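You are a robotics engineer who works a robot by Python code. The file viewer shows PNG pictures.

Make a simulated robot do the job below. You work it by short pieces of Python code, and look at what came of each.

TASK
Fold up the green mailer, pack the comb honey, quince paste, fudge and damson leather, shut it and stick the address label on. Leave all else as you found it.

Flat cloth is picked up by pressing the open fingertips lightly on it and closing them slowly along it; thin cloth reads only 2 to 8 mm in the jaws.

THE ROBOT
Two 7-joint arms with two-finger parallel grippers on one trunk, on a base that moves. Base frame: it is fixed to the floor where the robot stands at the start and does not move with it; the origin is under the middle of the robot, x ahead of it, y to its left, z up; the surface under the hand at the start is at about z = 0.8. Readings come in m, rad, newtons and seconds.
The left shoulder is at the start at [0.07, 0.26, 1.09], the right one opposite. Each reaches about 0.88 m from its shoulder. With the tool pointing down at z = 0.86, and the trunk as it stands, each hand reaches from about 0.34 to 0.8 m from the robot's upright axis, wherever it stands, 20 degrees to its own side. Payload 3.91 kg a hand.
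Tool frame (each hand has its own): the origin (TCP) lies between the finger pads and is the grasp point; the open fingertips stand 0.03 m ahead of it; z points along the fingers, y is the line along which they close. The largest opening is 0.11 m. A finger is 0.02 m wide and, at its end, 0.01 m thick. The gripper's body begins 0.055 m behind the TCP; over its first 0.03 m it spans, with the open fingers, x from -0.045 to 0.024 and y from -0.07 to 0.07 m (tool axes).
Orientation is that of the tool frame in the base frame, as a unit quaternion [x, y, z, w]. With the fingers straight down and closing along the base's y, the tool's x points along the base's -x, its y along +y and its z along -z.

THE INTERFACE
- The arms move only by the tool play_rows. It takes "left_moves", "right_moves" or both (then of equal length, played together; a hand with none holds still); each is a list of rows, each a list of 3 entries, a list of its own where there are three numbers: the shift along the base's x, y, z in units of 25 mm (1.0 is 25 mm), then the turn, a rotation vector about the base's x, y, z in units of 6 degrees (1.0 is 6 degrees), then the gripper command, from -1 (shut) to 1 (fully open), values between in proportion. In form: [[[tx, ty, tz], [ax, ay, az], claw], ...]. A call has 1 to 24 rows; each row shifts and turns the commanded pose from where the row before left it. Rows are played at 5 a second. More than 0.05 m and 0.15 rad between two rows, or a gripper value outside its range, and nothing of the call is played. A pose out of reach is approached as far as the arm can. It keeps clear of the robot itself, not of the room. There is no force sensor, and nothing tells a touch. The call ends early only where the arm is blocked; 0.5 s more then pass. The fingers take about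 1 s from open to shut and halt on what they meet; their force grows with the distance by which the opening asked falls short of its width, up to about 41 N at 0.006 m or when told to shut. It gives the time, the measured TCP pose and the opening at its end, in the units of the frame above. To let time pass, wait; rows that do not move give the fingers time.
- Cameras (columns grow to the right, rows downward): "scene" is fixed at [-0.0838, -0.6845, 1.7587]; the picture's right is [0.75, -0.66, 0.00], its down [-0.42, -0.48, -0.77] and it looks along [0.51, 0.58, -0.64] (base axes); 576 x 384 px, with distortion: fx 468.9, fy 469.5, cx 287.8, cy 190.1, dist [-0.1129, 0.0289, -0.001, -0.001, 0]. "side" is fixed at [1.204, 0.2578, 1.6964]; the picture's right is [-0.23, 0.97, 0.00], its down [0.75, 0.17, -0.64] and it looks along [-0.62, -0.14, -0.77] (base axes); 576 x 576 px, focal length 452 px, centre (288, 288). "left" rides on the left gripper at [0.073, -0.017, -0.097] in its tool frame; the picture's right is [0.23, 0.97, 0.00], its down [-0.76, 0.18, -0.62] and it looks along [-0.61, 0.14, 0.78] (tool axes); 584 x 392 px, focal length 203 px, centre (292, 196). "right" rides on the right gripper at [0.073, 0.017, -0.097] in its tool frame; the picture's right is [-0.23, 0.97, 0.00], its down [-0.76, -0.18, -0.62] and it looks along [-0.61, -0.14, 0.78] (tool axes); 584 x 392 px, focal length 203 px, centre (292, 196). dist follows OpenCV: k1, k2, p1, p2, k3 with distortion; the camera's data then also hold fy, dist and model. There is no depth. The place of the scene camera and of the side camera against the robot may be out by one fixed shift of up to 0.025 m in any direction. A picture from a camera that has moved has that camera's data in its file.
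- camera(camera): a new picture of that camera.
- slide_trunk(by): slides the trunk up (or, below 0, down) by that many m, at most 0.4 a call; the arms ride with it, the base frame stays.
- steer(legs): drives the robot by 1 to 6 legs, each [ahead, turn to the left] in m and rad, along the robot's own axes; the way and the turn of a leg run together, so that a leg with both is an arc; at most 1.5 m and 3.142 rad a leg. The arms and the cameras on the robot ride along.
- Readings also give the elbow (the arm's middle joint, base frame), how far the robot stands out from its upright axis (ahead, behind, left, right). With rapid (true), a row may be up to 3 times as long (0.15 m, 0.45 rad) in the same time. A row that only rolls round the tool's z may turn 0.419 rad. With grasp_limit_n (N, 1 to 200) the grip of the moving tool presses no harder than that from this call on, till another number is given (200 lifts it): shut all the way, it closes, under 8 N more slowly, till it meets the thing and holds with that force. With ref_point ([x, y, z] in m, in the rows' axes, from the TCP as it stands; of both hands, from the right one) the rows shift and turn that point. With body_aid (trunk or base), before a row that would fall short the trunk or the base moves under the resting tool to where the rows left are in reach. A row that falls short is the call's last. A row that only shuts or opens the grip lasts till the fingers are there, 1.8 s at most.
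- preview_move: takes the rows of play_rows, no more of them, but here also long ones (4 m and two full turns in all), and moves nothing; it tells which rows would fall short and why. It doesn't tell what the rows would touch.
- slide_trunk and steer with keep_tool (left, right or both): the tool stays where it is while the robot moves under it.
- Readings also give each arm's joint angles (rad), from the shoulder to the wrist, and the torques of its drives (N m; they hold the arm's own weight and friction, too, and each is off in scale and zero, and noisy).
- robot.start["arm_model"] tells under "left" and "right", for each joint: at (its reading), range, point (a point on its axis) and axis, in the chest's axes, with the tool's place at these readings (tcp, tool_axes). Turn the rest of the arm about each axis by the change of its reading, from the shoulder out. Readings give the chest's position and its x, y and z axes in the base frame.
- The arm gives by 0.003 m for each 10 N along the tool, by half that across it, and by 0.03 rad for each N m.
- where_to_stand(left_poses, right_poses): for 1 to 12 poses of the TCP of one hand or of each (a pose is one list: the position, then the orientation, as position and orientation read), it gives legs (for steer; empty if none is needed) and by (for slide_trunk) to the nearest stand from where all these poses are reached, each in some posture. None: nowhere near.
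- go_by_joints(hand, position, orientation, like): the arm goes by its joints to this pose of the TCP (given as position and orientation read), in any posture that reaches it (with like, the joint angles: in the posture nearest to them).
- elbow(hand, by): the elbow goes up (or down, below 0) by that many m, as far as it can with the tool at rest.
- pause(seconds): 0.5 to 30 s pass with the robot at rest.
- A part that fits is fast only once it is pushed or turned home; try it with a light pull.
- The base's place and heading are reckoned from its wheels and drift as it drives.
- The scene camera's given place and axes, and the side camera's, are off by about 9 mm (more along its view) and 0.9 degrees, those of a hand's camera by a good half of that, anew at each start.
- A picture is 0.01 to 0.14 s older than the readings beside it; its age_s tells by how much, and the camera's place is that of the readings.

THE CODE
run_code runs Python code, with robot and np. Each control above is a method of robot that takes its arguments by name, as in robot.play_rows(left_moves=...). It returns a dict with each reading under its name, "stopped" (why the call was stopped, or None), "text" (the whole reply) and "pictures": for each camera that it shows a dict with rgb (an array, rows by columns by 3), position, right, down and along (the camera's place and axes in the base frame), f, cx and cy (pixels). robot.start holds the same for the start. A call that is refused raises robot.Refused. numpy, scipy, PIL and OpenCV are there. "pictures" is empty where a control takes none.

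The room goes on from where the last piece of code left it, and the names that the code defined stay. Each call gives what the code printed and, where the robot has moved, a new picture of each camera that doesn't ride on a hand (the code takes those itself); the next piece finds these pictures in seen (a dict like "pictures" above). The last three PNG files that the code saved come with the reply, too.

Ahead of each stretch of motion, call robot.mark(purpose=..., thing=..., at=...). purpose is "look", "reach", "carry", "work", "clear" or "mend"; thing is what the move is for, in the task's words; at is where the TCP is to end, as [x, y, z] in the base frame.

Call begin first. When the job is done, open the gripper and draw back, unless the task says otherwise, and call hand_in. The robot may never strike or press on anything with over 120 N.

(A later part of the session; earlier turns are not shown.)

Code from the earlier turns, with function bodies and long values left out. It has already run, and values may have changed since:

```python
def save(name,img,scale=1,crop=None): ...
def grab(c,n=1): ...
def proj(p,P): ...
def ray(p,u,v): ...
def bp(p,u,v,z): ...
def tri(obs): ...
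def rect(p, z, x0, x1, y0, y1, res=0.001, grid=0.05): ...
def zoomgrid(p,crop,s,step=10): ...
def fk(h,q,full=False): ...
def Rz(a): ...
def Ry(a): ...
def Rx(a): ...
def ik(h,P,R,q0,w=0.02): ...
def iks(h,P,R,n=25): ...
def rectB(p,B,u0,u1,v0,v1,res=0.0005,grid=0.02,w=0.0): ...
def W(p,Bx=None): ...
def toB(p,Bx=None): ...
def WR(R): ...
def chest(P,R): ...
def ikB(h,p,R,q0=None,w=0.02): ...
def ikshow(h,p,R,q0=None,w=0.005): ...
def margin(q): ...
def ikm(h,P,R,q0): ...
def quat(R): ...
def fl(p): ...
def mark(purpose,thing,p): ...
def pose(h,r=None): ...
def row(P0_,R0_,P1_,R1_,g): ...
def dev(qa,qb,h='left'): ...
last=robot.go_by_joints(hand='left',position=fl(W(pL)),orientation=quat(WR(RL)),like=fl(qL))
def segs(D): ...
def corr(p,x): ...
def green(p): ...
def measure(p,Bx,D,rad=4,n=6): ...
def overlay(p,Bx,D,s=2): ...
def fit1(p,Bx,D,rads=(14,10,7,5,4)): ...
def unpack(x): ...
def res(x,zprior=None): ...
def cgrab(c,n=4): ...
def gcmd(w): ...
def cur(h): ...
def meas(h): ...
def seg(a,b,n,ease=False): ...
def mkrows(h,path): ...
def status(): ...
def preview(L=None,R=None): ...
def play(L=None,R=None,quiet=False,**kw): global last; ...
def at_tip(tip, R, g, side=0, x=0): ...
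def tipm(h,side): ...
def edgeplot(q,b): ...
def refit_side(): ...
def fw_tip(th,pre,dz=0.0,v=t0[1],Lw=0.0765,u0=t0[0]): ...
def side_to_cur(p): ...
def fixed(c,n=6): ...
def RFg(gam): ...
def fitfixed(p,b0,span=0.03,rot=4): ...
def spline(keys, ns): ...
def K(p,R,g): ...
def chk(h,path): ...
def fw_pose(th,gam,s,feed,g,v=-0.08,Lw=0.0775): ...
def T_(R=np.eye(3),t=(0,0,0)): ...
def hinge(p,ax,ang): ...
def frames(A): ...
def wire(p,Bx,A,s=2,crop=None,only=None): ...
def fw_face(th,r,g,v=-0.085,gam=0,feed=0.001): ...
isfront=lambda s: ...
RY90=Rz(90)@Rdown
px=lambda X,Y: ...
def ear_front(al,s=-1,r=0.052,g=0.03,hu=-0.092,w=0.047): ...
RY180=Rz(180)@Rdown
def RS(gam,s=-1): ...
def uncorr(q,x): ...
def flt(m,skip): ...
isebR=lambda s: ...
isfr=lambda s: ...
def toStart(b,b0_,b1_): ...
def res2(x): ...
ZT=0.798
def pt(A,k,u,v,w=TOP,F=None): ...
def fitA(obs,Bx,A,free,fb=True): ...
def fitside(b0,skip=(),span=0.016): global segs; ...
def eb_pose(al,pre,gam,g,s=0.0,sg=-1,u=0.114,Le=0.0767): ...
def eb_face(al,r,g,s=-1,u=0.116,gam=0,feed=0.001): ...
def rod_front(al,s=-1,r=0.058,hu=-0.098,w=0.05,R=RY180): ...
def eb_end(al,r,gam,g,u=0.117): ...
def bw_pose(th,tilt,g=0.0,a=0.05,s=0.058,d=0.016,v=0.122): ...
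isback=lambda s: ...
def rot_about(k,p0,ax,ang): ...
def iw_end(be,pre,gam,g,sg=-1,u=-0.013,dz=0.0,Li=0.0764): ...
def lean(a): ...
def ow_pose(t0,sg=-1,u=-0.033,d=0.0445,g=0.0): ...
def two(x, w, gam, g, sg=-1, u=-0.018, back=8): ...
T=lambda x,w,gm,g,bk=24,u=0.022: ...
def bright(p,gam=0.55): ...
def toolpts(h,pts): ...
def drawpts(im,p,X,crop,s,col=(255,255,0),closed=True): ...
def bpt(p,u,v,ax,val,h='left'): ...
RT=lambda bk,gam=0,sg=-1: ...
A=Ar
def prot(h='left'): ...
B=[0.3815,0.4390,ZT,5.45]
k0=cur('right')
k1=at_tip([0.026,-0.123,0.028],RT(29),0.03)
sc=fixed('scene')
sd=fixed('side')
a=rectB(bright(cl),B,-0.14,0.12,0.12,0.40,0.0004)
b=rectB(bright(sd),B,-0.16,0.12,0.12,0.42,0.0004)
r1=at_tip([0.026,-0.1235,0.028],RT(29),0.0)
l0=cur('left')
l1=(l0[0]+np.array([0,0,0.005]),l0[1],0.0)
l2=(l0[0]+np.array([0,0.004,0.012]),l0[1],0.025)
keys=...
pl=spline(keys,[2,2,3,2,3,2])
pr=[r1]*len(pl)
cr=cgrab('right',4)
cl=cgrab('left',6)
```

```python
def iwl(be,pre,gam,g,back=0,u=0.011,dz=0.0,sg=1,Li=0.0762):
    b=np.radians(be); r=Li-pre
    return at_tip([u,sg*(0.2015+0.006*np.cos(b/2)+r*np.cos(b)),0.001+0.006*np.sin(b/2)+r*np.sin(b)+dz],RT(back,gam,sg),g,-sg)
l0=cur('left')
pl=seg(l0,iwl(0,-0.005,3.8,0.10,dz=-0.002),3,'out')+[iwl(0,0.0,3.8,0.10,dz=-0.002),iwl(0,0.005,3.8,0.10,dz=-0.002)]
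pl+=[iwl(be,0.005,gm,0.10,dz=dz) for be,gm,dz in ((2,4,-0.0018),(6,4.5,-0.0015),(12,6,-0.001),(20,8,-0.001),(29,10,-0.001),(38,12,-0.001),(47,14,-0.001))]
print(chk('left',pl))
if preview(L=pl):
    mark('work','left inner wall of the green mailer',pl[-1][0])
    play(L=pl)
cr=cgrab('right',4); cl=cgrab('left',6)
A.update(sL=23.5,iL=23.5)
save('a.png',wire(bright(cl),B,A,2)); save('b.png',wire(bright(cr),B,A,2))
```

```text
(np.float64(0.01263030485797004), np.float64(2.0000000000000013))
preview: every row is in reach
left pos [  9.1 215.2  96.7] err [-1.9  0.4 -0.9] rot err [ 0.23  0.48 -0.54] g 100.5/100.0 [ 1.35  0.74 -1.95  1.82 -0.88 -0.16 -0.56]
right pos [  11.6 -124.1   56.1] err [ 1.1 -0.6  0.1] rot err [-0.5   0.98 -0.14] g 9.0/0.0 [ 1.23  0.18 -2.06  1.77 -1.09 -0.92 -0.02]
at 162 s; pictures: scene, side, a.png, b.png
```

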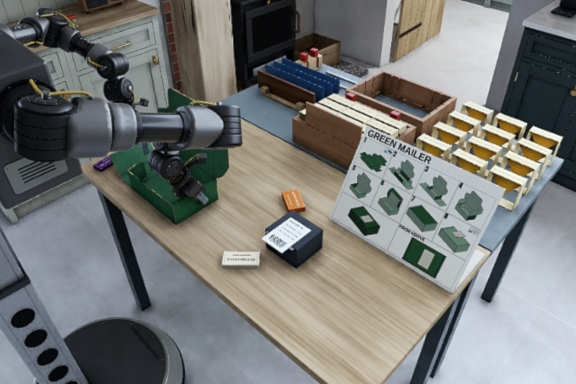

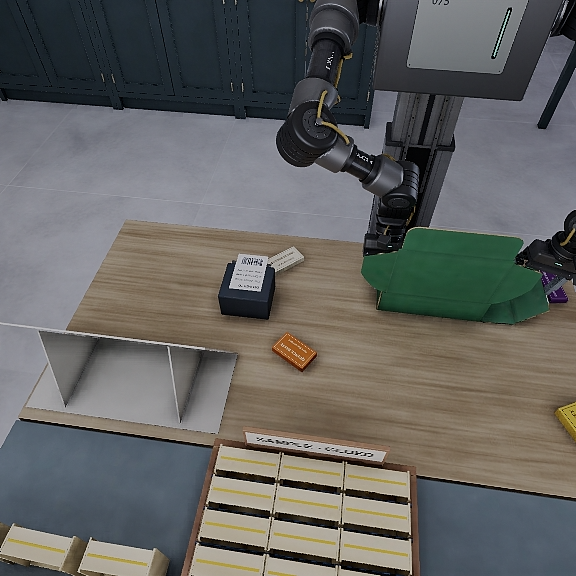

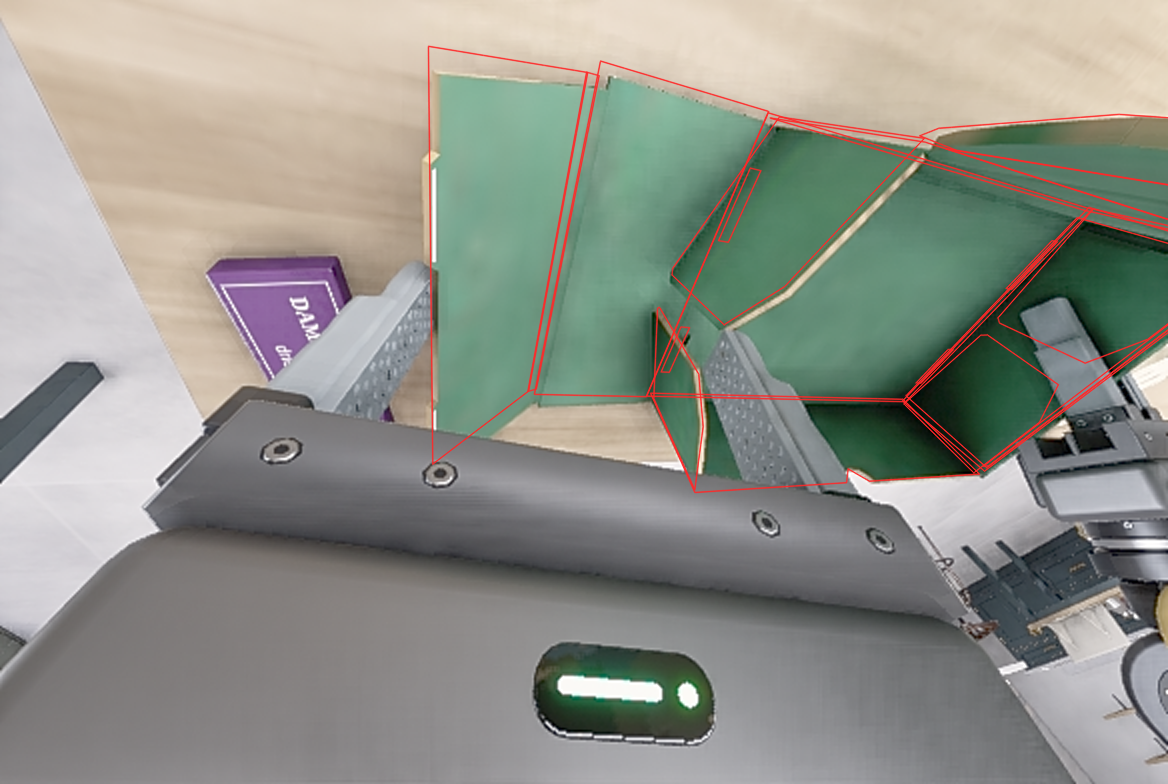

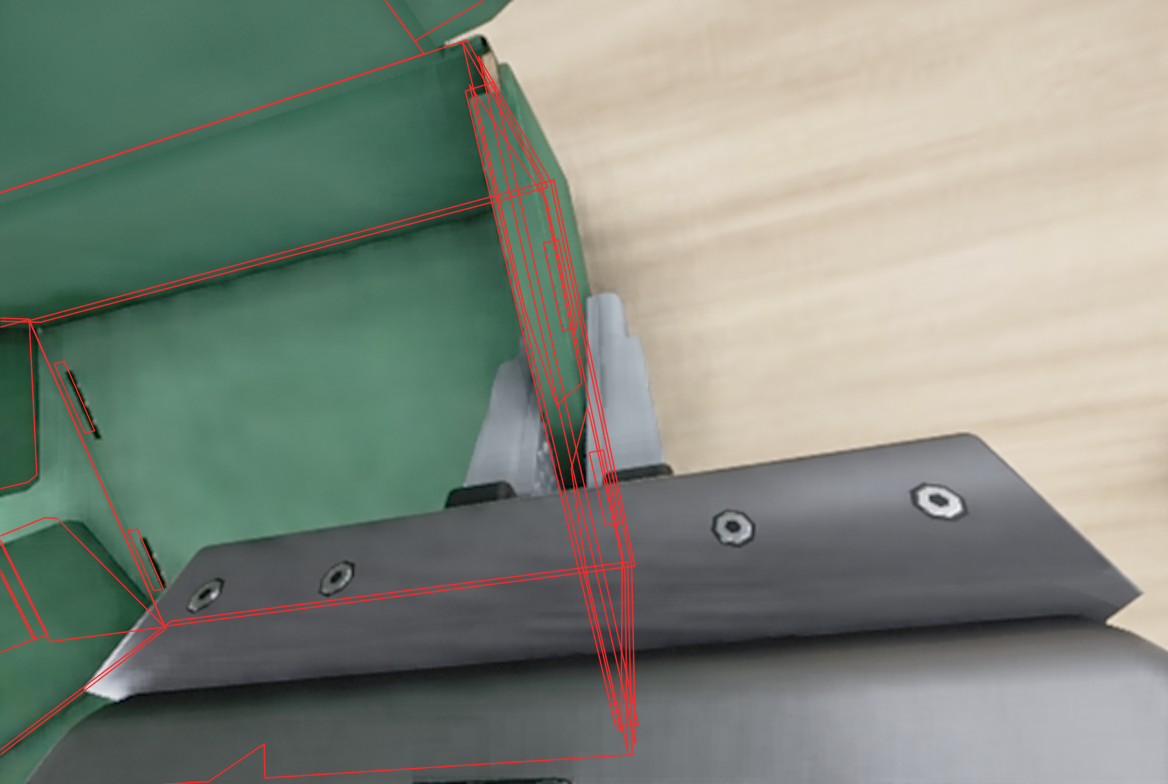

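```python
obl=[(cl,'oL',81.5,201.5,306.5,39,0.003),(cl,'oL',-81.5,201.5,269,202,0.003),(cl,'iL',75,283.4,220,37.8,0.003),(cl,'b',155.4,122,463,78,0.0015),(cl,'ebL',140,198.6,364,164.5,0.0015),(cl,'ebL',151.6,175,394.5,148,0.0015),(cl,'base',-79.5,-117,453,201,0.003),(cl,'f',-157.6,-122,490,237,0.0015)]
Bl,Al=fitA(obl,B,A,['iL','b','ebL','f'])
print(toB(W(tipm('right',1)),Bl),toB(W(tipm('right',-1)),Bl),toB(W(tipm('left',-1)),Bl))
save('a.png',wire(bright(cl),Bl,Al,2))
```

```text
[0.3789 0.4326 0.798  5.8238] {'iL': 20.3, 'b': 86.0, 'ebL': 68.9, 'f': 86.5} [-0.8  1.1  2.9 -2.   0.2 -0.7 -0.4 -0.9 -0.2  1.4 -0.7 -0.2 -1.1  0.2  0.8  1.2]
[ 0.029  -0.1229  0.0279] [ 0.029  -0.1139  0.0278] [0.014  0.2624 0.0537]
at 162 s; pictures: a.png
```

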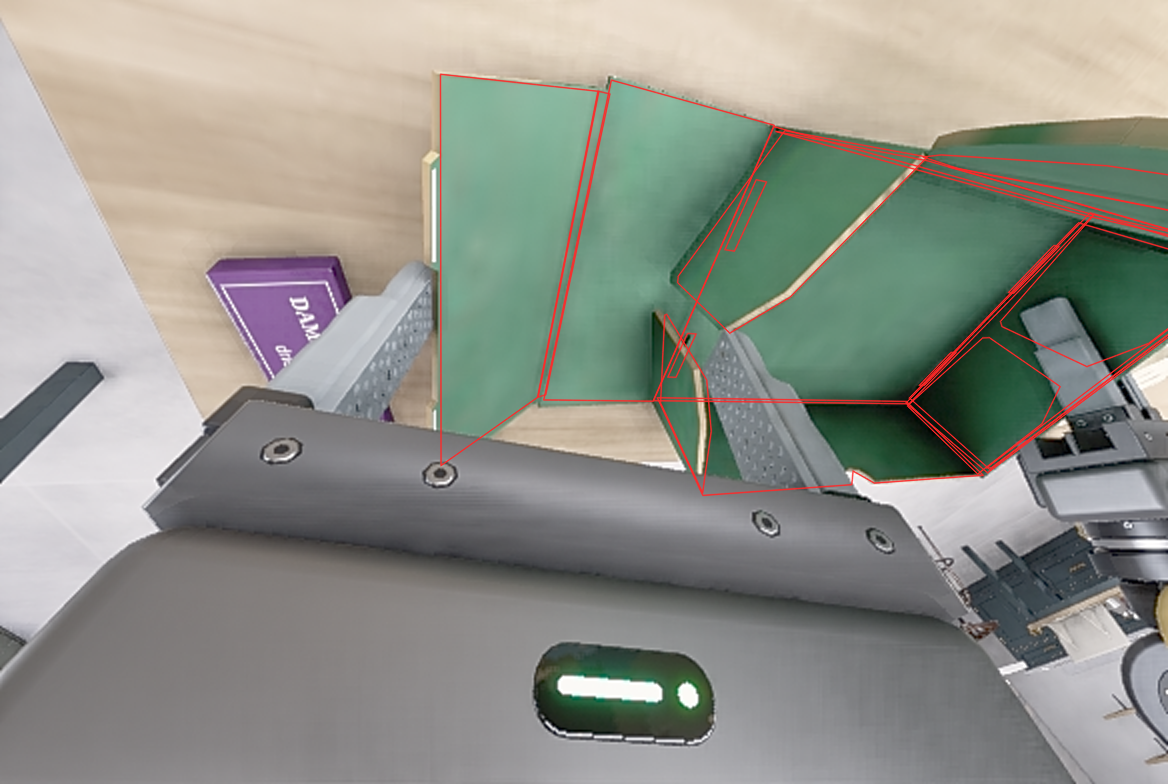

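```python
B=[0.3792,0.4355,ZT,5.85]; A.update(b=86,f=86.5,efL=68,ebL=69)
l0=cur('left')
def ilp(t0,be,gam,back,u,d=0.046,g=0.0,dz=0.0,sg=1):
    # pinch on the inner wall: outer wall at t0, inner wall at be (both from the table)
    t=np.radians(t0); b=np.radians(be); m=(t+b)/2
    return at_tip([u,sg*(0.125+0.0765*np.cos(t)+0.006*np.cos(m)+d*np.cos(b)),0.0015+0.0765*np.sin(t)+0.006*np.sin(m)+d*np.sin(b)+dz],RT(back,gam,sg),g)
keys=[l0,iwl(58,0.009,16,0.085,5,0.008),iwl(69,0.018,18,0.05,12,0.002),iwl(72,0.028,18,0.022,18,-0.003),ilp(0,72,18,20,-0.005),ilp(0,72,18,20,-0.005,dz=-0.002)]
pl=spline(keys,[2,2,2,2,2])
print(chk('left',pl))
if preview(L=pl):
    mark('work','left inner wall of the green mailer',pl[-1][0])
    play(L=pl)
cr=cgrab('right',4); cl=cgrab('left',6)
A.update(sL=36,iL=36)
save('a.png',wire(bright(cl),B,A,2)); save('b.png',wire(bright(cr),B,A,2))
```

```text
(np.float64(0.008905305494077476), np.float64(3.6398840380908237))
preview: every row is in reach
left pos [-19.2 227.6  73.6] err [-3.3 -2.2 -1.8] rot err [-0.37  1.18 -0.94] g 2.4/0.0 [ 1.15  0.92 -1.97  2.04 -0.44 -0.6  -0.79]
right pos [  11.2 -118.4   57.5] err [-1.1  2.   1.5] rot err [-0.25  0.25  0.17] g 9.0/0.0 [ 1.23  0.18 -2.06  1.78 -1.09 -0.94 -0.01]
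at 164 s; pictures: scene, side, a.png, b.png
```

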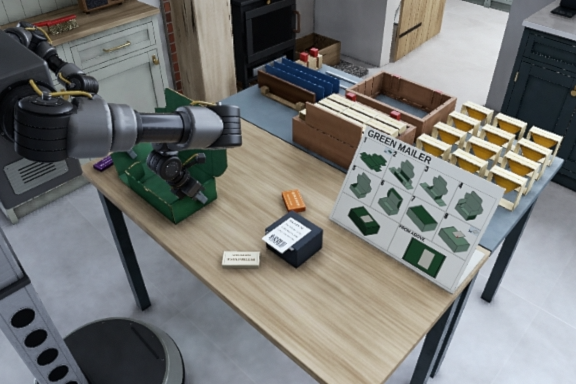

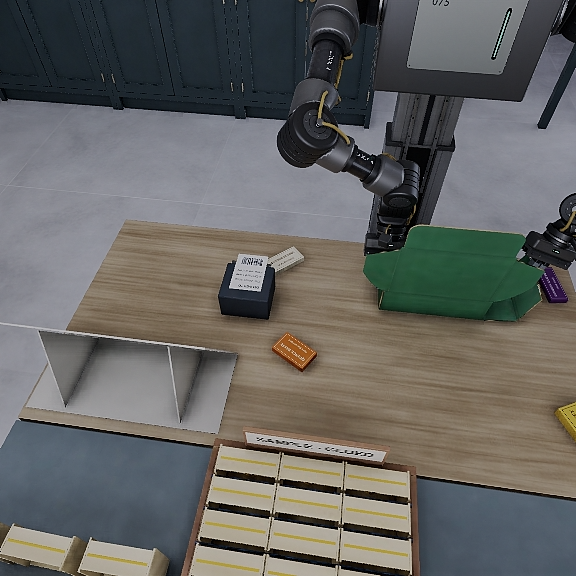

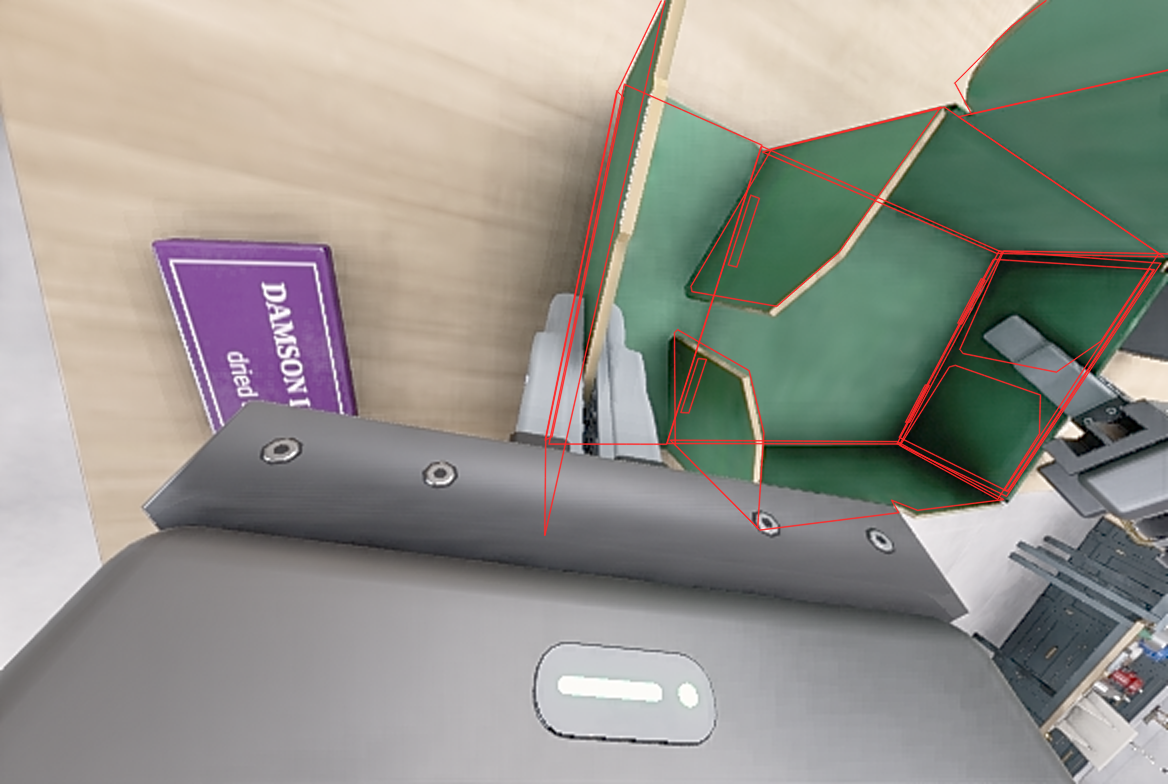

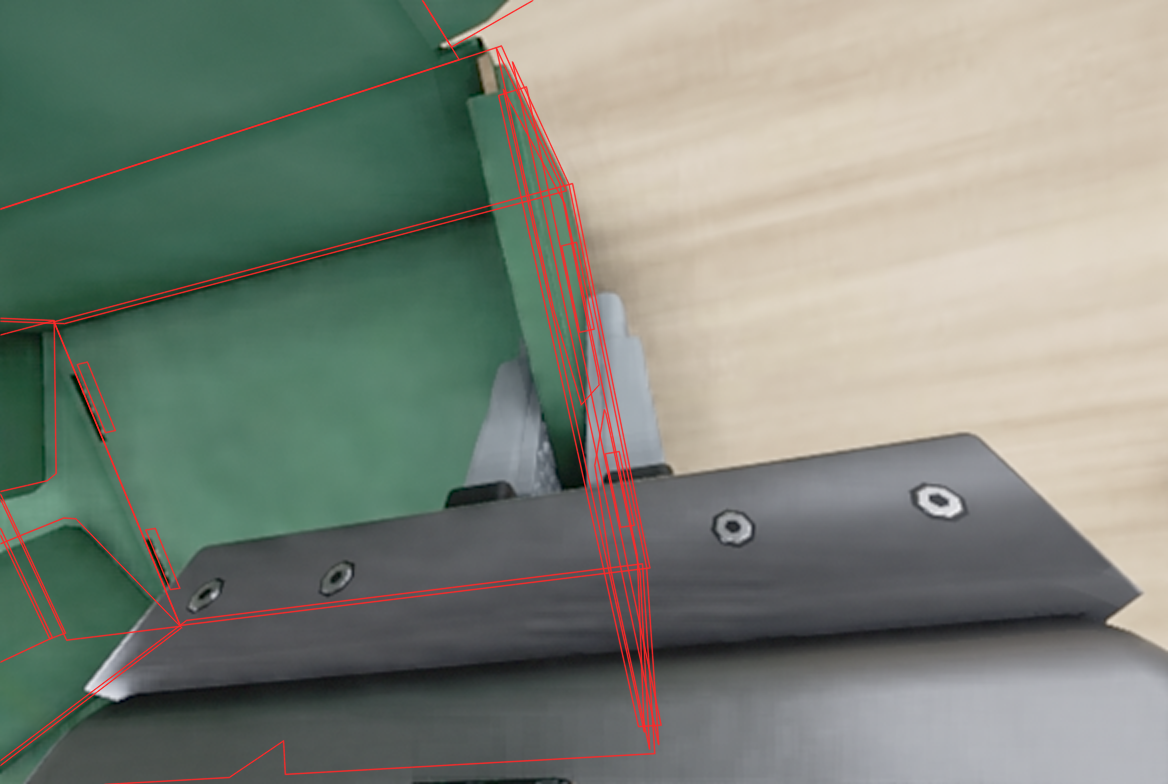

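```python
BL=list(B); BR=[0.3795,0.4385,ZT,5.8]; B=BR
def hook(v,w,ln,g=0.034,u=0.0): return at_tip([u,v,w],Rx(ln)@RY90,g)
r0=cur('right')
r1=(r0[0],r0[1],0.03)
r2=at_tip([0.005,-0.12,0.10],Ry(-25)@Rz(-12)@RY180,0.034)
r3=at_tip([-0.005,0.02,0.125],Rx(14)@Ry(-12)@Rz(-55)@RY180,0.034)
keys=[r0,r1,r2,r3,hook(0.14,0.115,25),hook(0.165,0.085,25)]
pr=spline(keys,[2,3,6,6,2])
pr2=spline([pr[-1],hook(0.162,0.055,25),hook(0.135,0.028,19),hook(0.112,0.009,15),hook(0.112,0.001,15)],[2,3,3,2])
print(chk('right',pr+pr2))
if preview(R=pr+pr2):
    mark('reach','left ears of the green mailer',pr[-1][0])
    play(R=pr)
print(last['right_elbow'] if 'right_elbow' in last else [k for k in last])
cr=cgrab('right',4); cl=cgrab('left',6)
save('a.png',wire(bright(cl),BL,A,2)); save('b.png',wire(bright(cr),B,A,2))
```

```text
(np.float64(0.03471687868139941), np.float64(8.464960754674088))
preview: every row is in reach
left pos [-19.7 225.1  73.5] err [-3.  -1.7 -1.9] rot err [-0.01  0.81 -1.05] g 2.4/0.0 [ 1.14  0.92 -1.97  2.03 -0.43 -0.61 -0.81]
right pos [ -0.2 152.8 113.5] err [-0.2  1.3 -0.5] rot err [0.15 0.55 0.3 ] g 33.9/34.0 [ 1.15 -0.19 -1.65  1.19 -0.98 -0.24  1.2 ]
[0.352, 0.2471, 1.1911]
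at 169 s; pictures: scene, side, a.png, b.png
```

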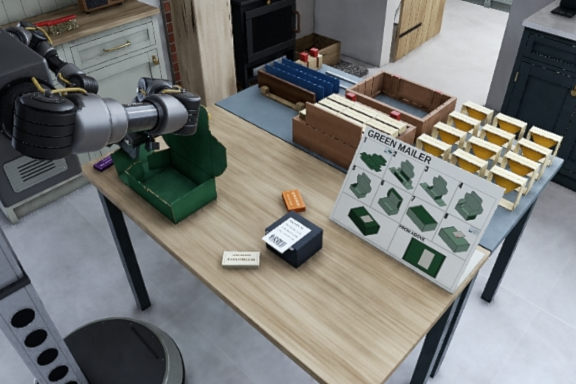

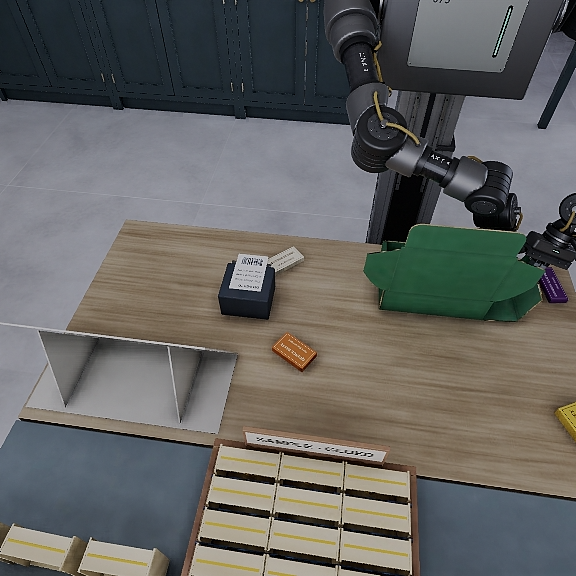

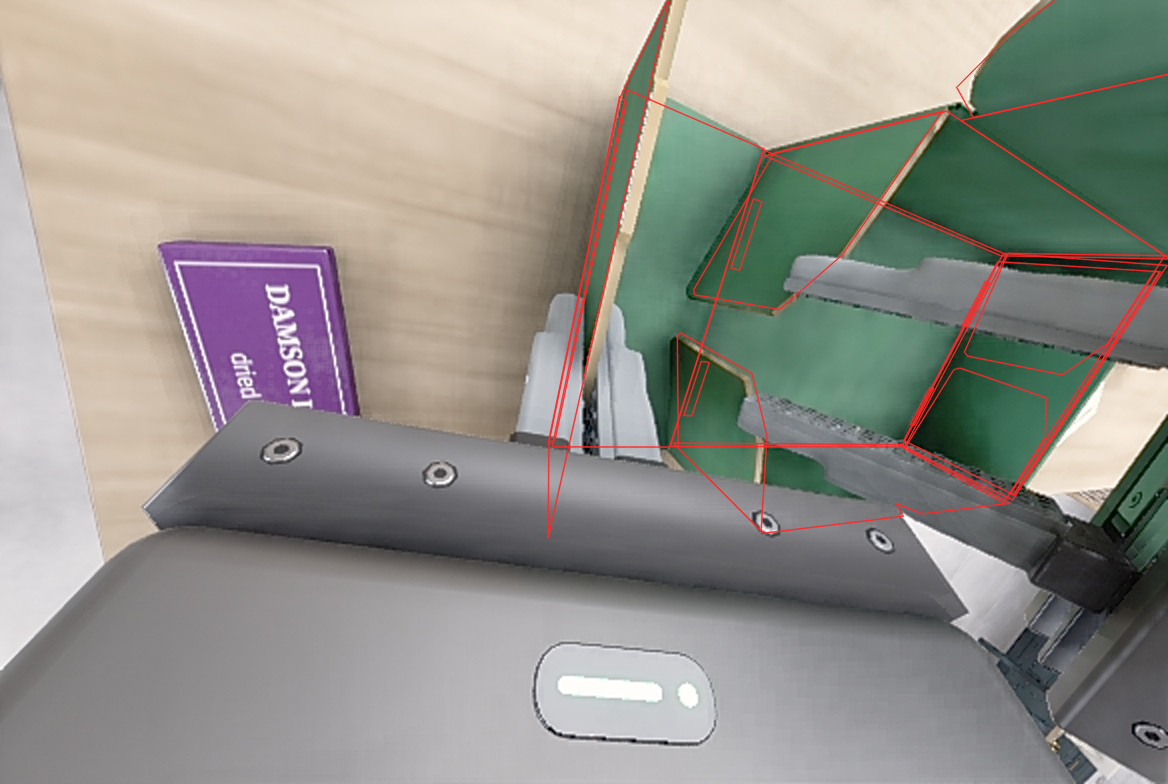

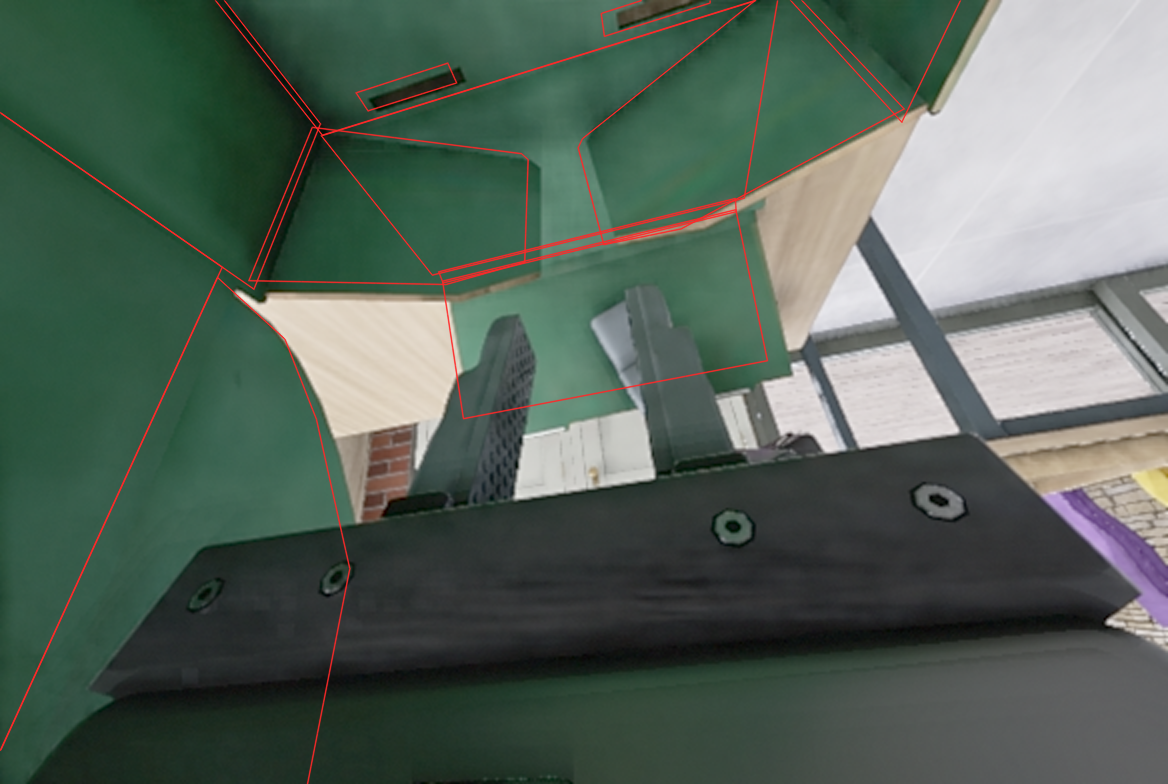

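```python
obr=[(cr,'base',60,120,185,52,0.002),(cr,'base',26,120,231,37.5,0.002),(cr,'base',-26,120,309,9.5,0.002),(cr,'ebL',140,198.6,270,137,0.003),(cr,'efL',-140,198.6,308.5,118,0.003),(cr,'b',157.5,122,132,149,0.002),(cr,'ebL',88,198.6,270,83.5,0.003)]
Br,Ar=fitA(obr,B,A,['b','ebL','f','efL'])
save('a.png',wire(bright(cr),Br,Ar,2))
```

```text
[0.38   0.4382 0.798  7.7087] {'b': 85.0, 'ebL': 65.8, 'f': 85.6, 'efL': 69.9} [ 3.3  0.6  1.1 -0.9 -2.4  0.  -2.7 -1.2  0.   0.   1.1 -2.4 -0.7  0.8]
at 169 s; pictures: a.png
```

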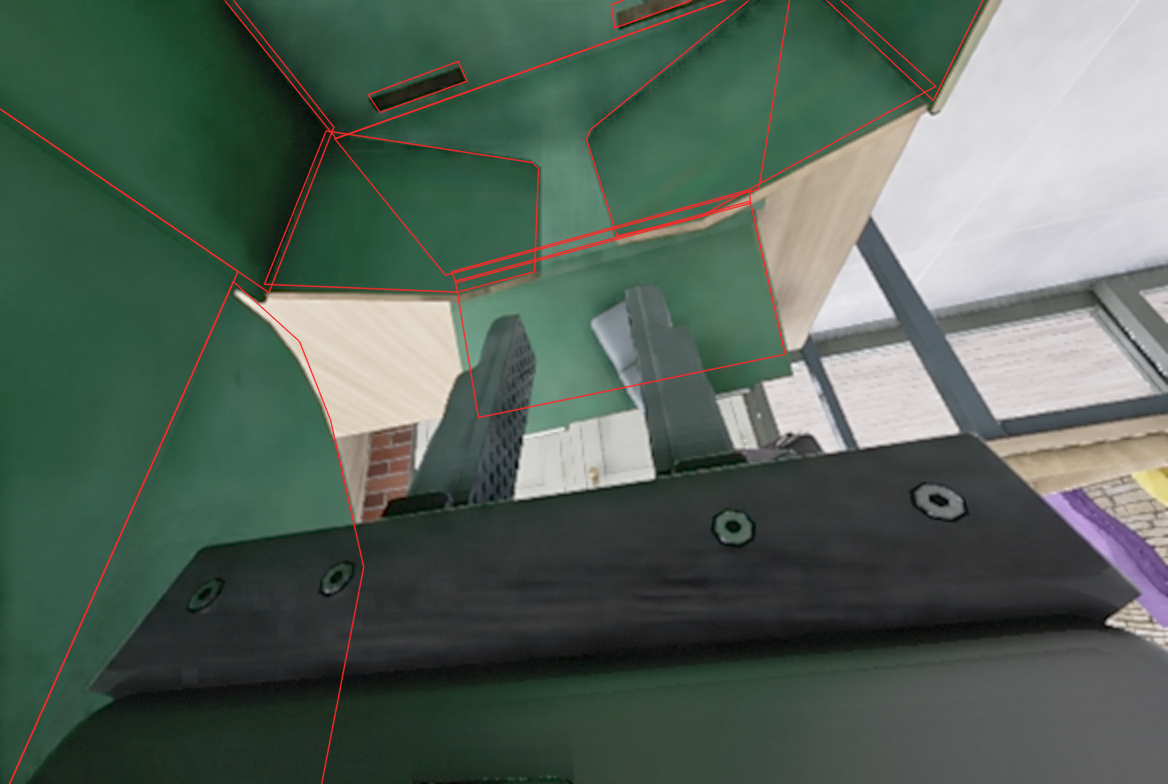

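```python
uu=-0.004
pr2=spline([cur('right'),hook(0.164,0.055,25,u=uu),hook(0.135,0.028,19,u=uu),hook(0.112,0.010,15,u=uu),hook(0.112,0.001,15,u=uu)],[2,3,3,2])
mark('work','left ears of the green mailer',pr2[-1][0])
play(R=pr2)
print(tipm('right',1),tipm('right',-1))
cr=cgrab('right',4); cl=cgrab('left',6)
A.update(efL=127,ebL=127,oL=5,sL=33,iL=34)
save('a.png',wire(bright(cl),BL,A,2)); save('b.png',wire(bright(cr),B,A,2))
```

```text
left pos [-18.  226.7  73.7] err [-1.2 -0.2 -1.7] rot err [-0.22  1.7  -0.52] g 2.4/0.0 [ 1.15  0.92 -1.97  2.02 -0.45 -0.59 -0.78]
right pos [ -3.5 105.3  37.4] err [0.5 1.6 5.5] rot err [0.41 0.61 0.  ] g 33.5/34.0 [ 1.09 -0.22 -1.79  1.04 -0.98 -0.24  1.16]
[-0.0206  0.1138  0.0067] [0.0129 0.1138 0.0064]
at 171 s; pictures: scene, side, a.png, b.png
```

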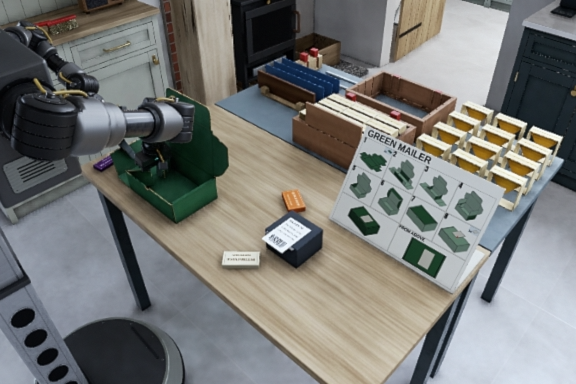

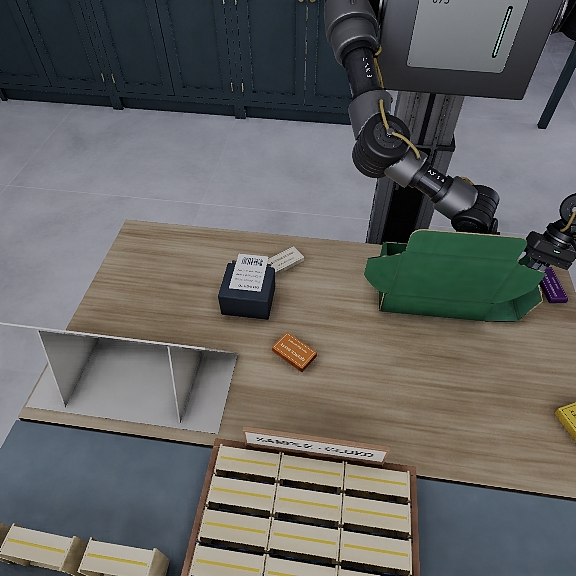

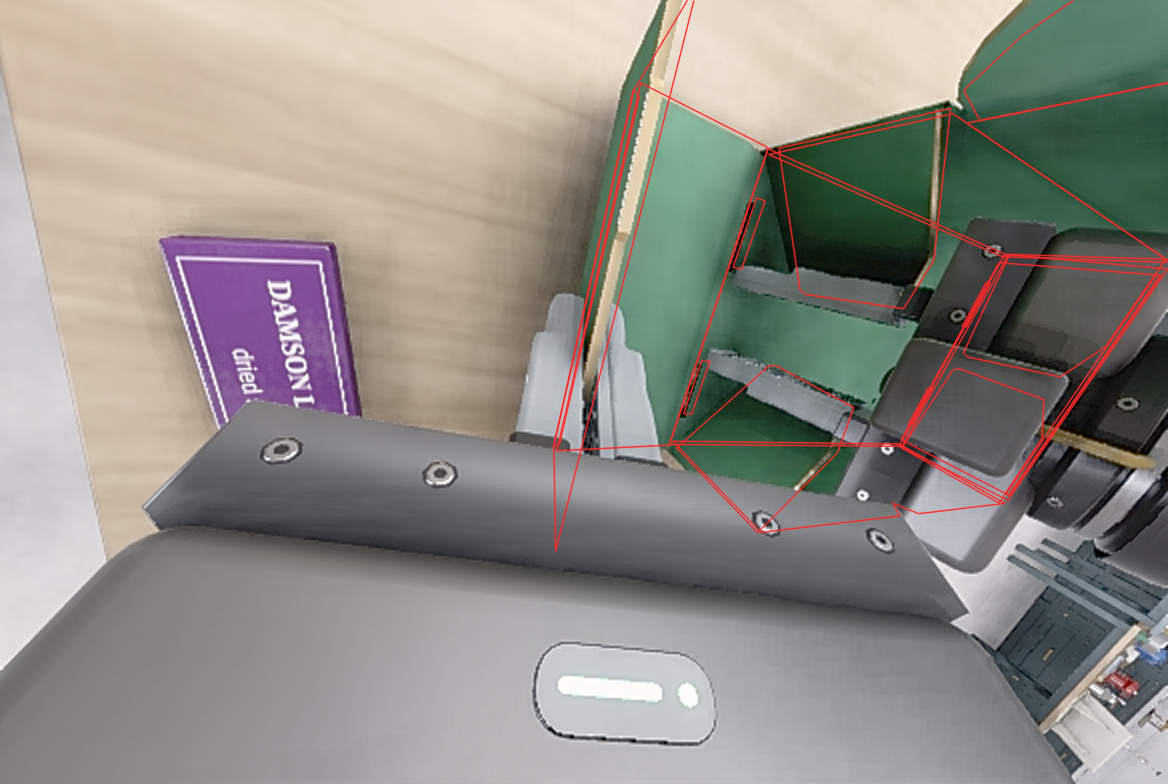

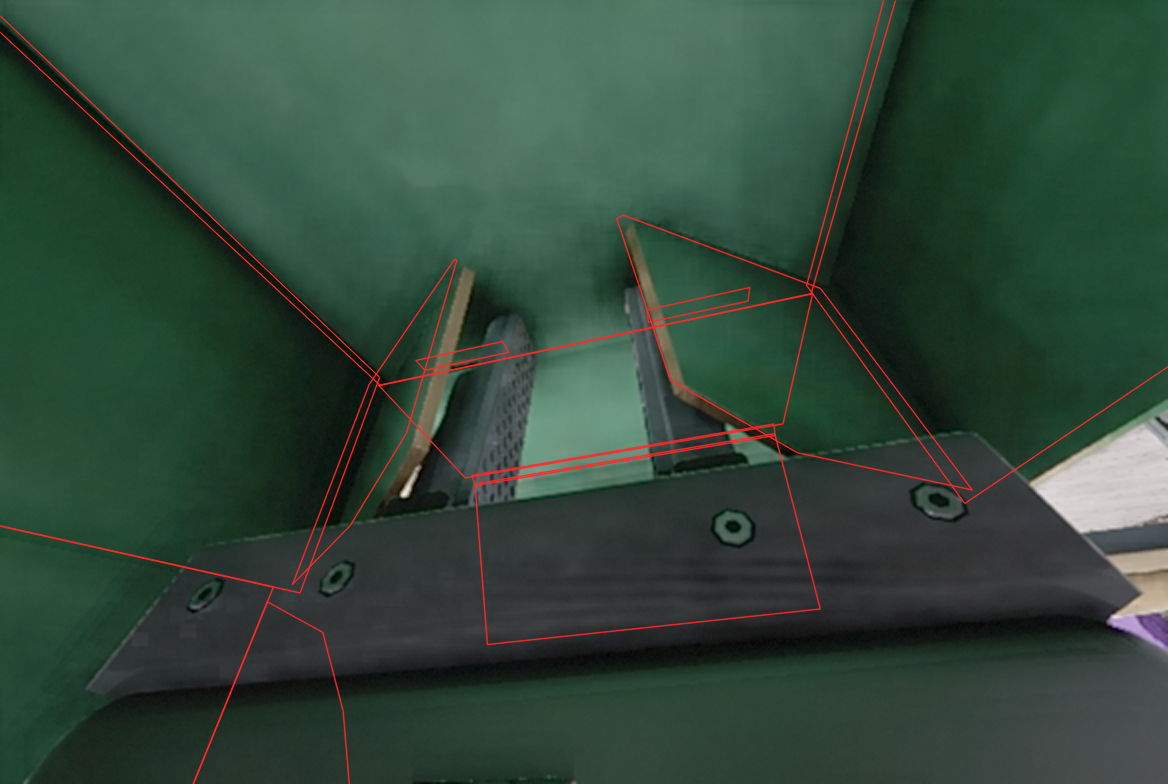

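```python
B=BL
l0=cur('left'); ref=ilp(2.5,72,18,20,-0.005,d=0.039)
print(np.round(l0[0]-ref[0],4), np.round(meas('left')[0]-ref[0],4))
off=l0[0]-ref[0]
pl=[]
for t in (5,12,22,33,44,55,66,75,82,86):
    s=(t-2.5)/83.5; k=ilp(t,72+3*s,18-3*s,20,-0.005,d=0.039)
    pl.append((k[0]+off*np.array([1,1-s*0.5,1])+np.array([0,0,-0.0015*s]),k[1],0.0))
r0=cur('right'); piv=toB(W([0,0.104,0.0],BR))
pr=seg(r0,rot_about(r0,piv,(1,0,0),5),5)
print(chk('left',pl))
if preview(L=pl,R=pr):
    mark('work','left side wall of the green mailer',pl[-1][0])
    play(L=pl,R=pr)
cr=cgrab('right',4); cl=cgrab('left',6); sc=fixed('scene')
A.update(oL=86,sL=-5.5,iL=-5.5)
save('a.png',wire(bright(cl),BL,A,2)); save('b.png',wire(bright(cr),BR,A,2)); save('c.png',zoomgrid(bright(sc,0.5),(80,90,240,240),7))
```

```text
[-0.      0.0023  0.0012] [-0.0012  0.0021 -0.0005]
(np.float64(0.015760925912220416), np.float64(0.3952095808383266))
preview: every row is in reach
left pos [-16.8 151.6 145.7] err [-0.9  1.2 -4.5] rot err [ 0.96  1.3  -0.19] g 2.5/0.0 [ 1.36  0.65 -1.95  2.2  -0.92 -0.73 -0.17]
right pos [ -3.  106.3  39.4] err [0.3 2.4 7.6] rot err [0.66 0.32 0.11] g 33.5/34.0 [ 1.08 -0.14 -1.76  1.14 -0.9  -0.25  1.13]
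at 173 s; pictures: scene, side, a.png, b.png, c.png
```

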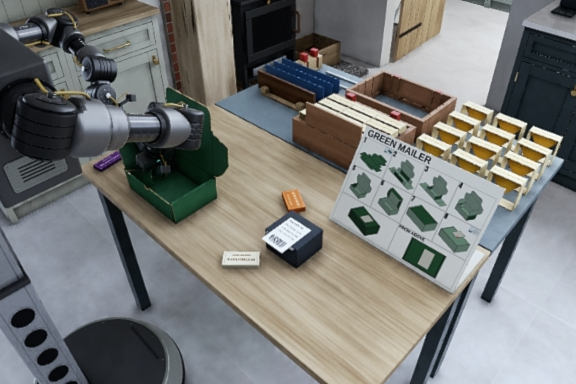

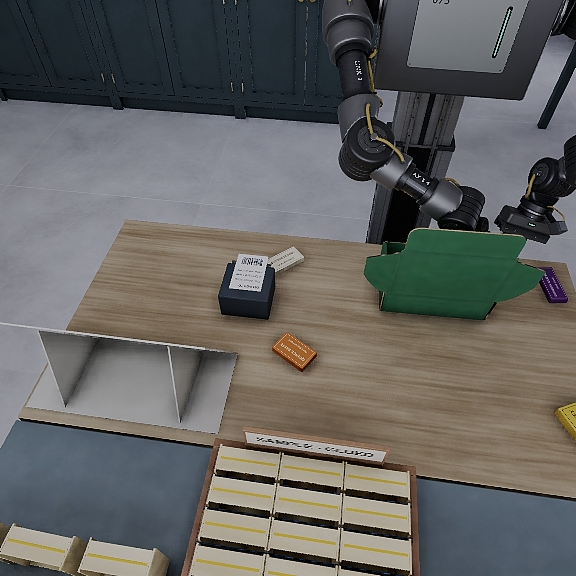

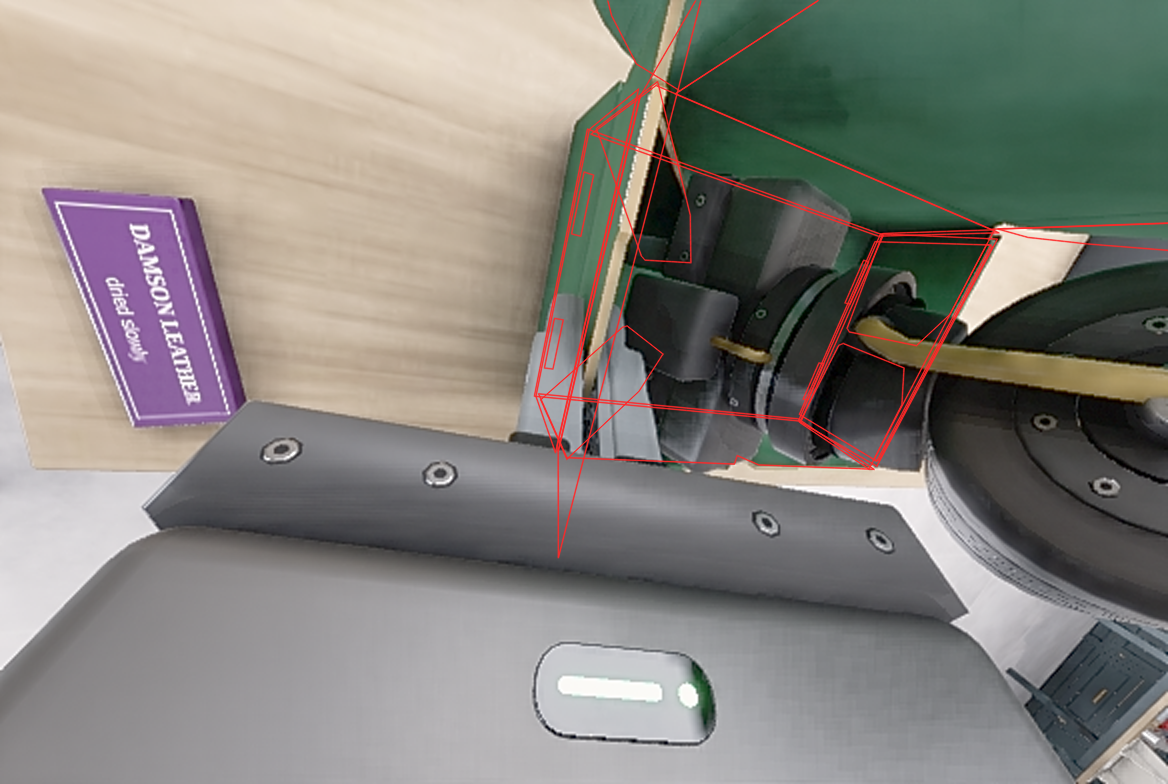

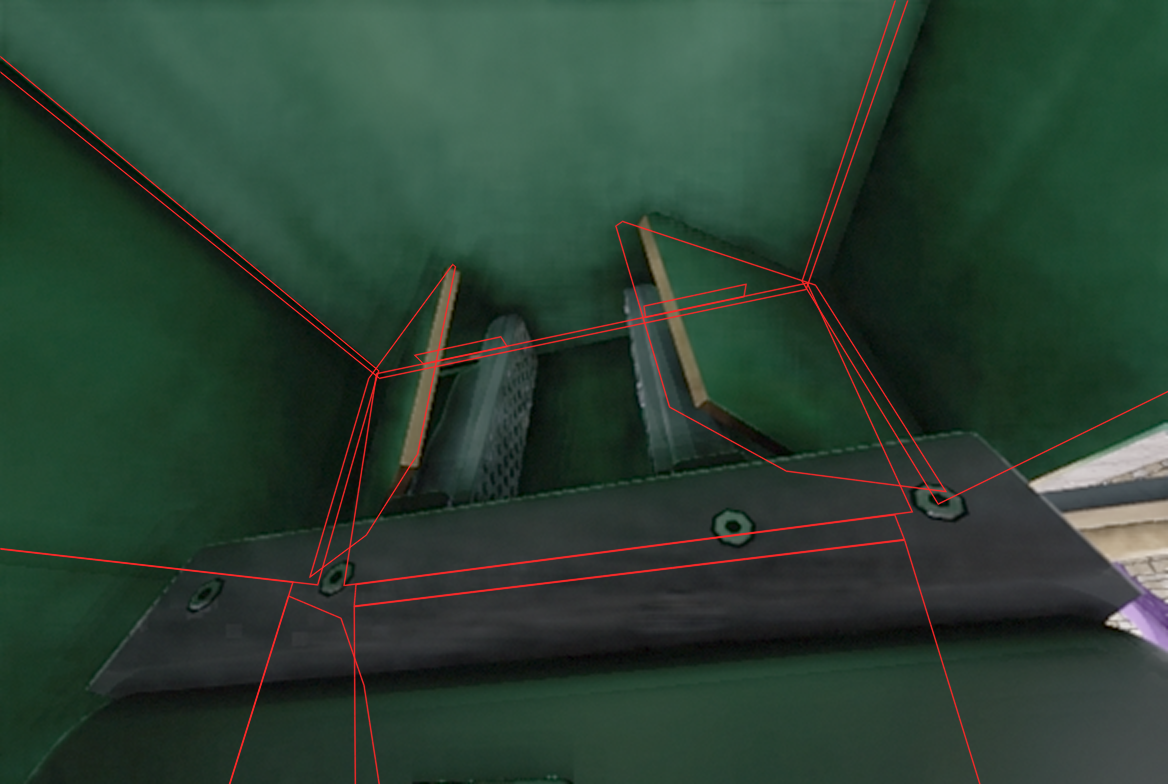

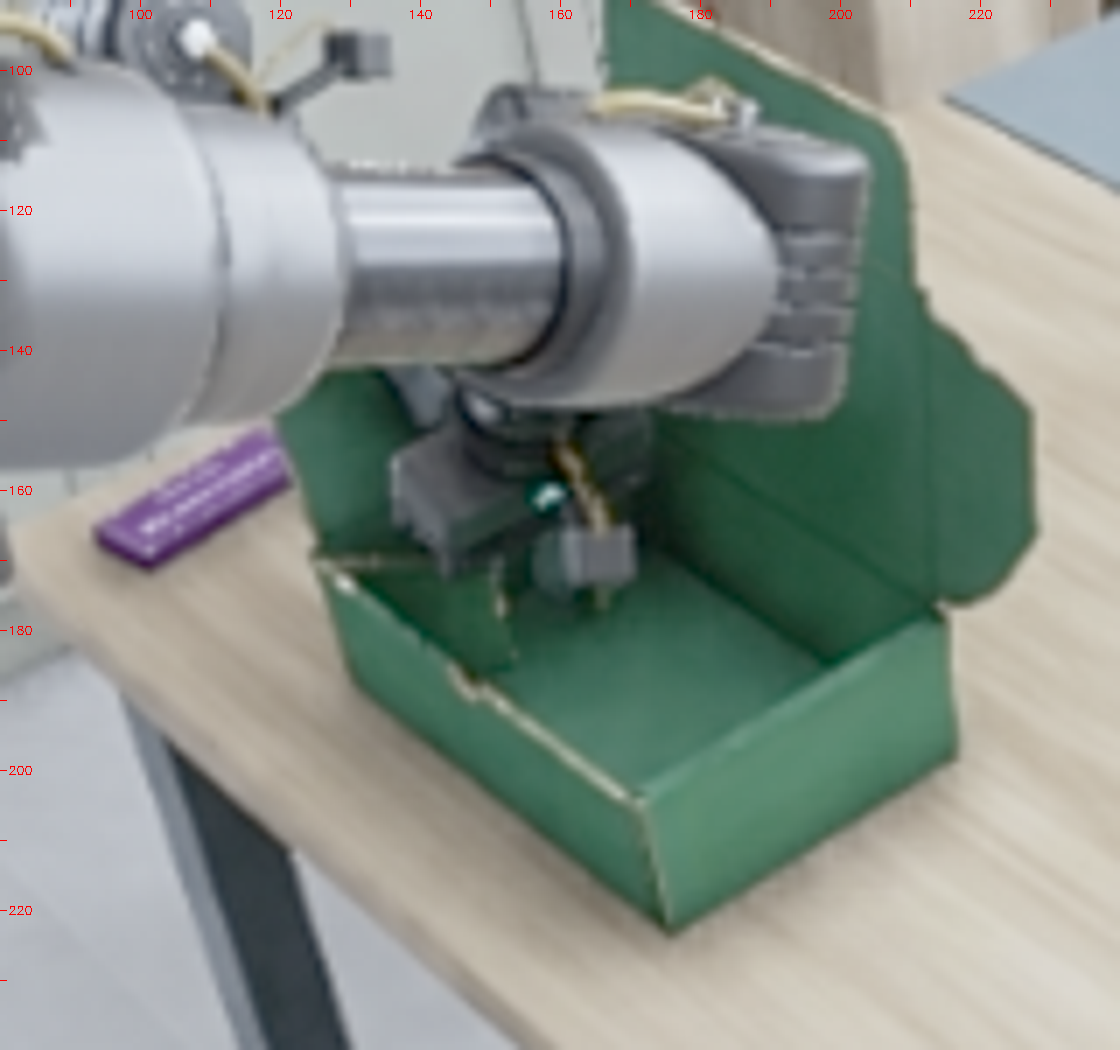

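```python
sd=fixed('side'); print('leg foot',bp(sd,542,127,0.0), 'elbow',last['left_elbow'])
for z in (0.4,0.8): print(z,bp(sd,576,50,z))
Tl=lambda x,w,gm,g,bk=24,u=0.02:two(x,w,gm,g,sg=1,u=u,back=bk)
k=Tl(0.135,0.05,65,0.05); print(W(k[0]), W(k[0]-k[1][:,2]*0.28))
save('a.png',bright(cl,0.7),2)
```

```text
leg foot [-2.0089  1.2851  0.    ] elbow [0.2821, 0.869, 1.2668]
0.4 [-2.2977  1.3638  0.4   ]
0.8 [-1.2272  1.0258  0.8   ]
[0.358  0.7107 0.883 ] [0.2211 0.9297 0.9911]
at 173 s; pictures: a.png
```

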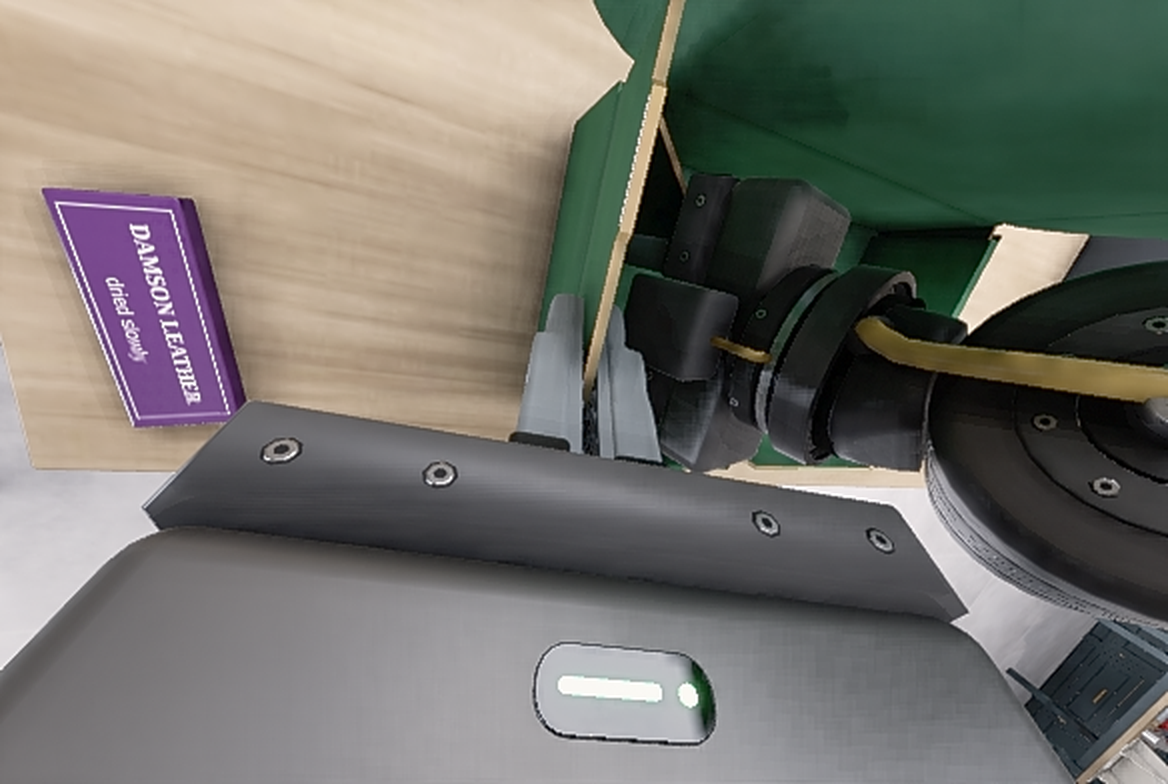

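```python
l0=cur('left'); l1=(l0[0]+np.array([0,-0.003,-0.0085]),l0[1],0.0)
B=BR; r0=cur('right'); rm=meas('right'); ax=-r0[1][:,2]
keys=[r0,(r0[0]+np.array([0,0,0.002]),r0[1],r0[2]),(rm[0]+ax*0.012,r0[1],r0[2]),hook(0.075,0.088,18,u=-0.008),hook(0.015,0.085,10,u=-0.016),hook(-0.03,0.03,8,u=-0.02),hook(-0.03,0.001,8,u=-0.02)]
pr=spline(keys,[2,2,3,3,3,3])
toBL=lambda k:(toB(W(k[0],BR),BL),Rz(BR[3]-BL[3])@k[1],k[2])
pr=[toBL(k) for k in pr]; B=BL
pl=seg(l0,l1,2)
print(chk('right',pr))
if preview(L=pl,R=pr):
    mark('work','base of the green mailer',pr[-1][0])
    play(L=pl,R=pr)
cr=cgrab('right',4); cl=cgrab('left',6); sc=fixed('scene')
A.update(oL=88,sL=-6.5,iL=-6.5,efL=89,ebL=89)
save('a.png',wire(bright(cl),BL,A,2)); save('b.png',wire(bright(cr),BR,A,2)); save('c.png',zoomgrid(bright(sc,0.5),(80,90,240,240),7))
```

```text
(np.float64(0.032686391736732726), np.float64(2.666666666666669))
preview: every row is in reach
left pos [-19.7 145.3 138.3] err [-3.8 -2.1 -3.4] rot err [-0.58  1.29 -0.69] g 2.5/0.0 [ 1.33  0.65 -1.94  2.18 -0.87 -0.73 -0.22]
right pos [-19.4 -29.1  40.6] err [0.1 2.4 7.9] rot err [0.71 0.26 0.4 ] g 33.5/34.0 [ 1.13  0.09 -1.8   1.47 -1.1  -0.36  1.27]
at 177 s; pictures: scene, side, a.png, b.png, c.png
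```

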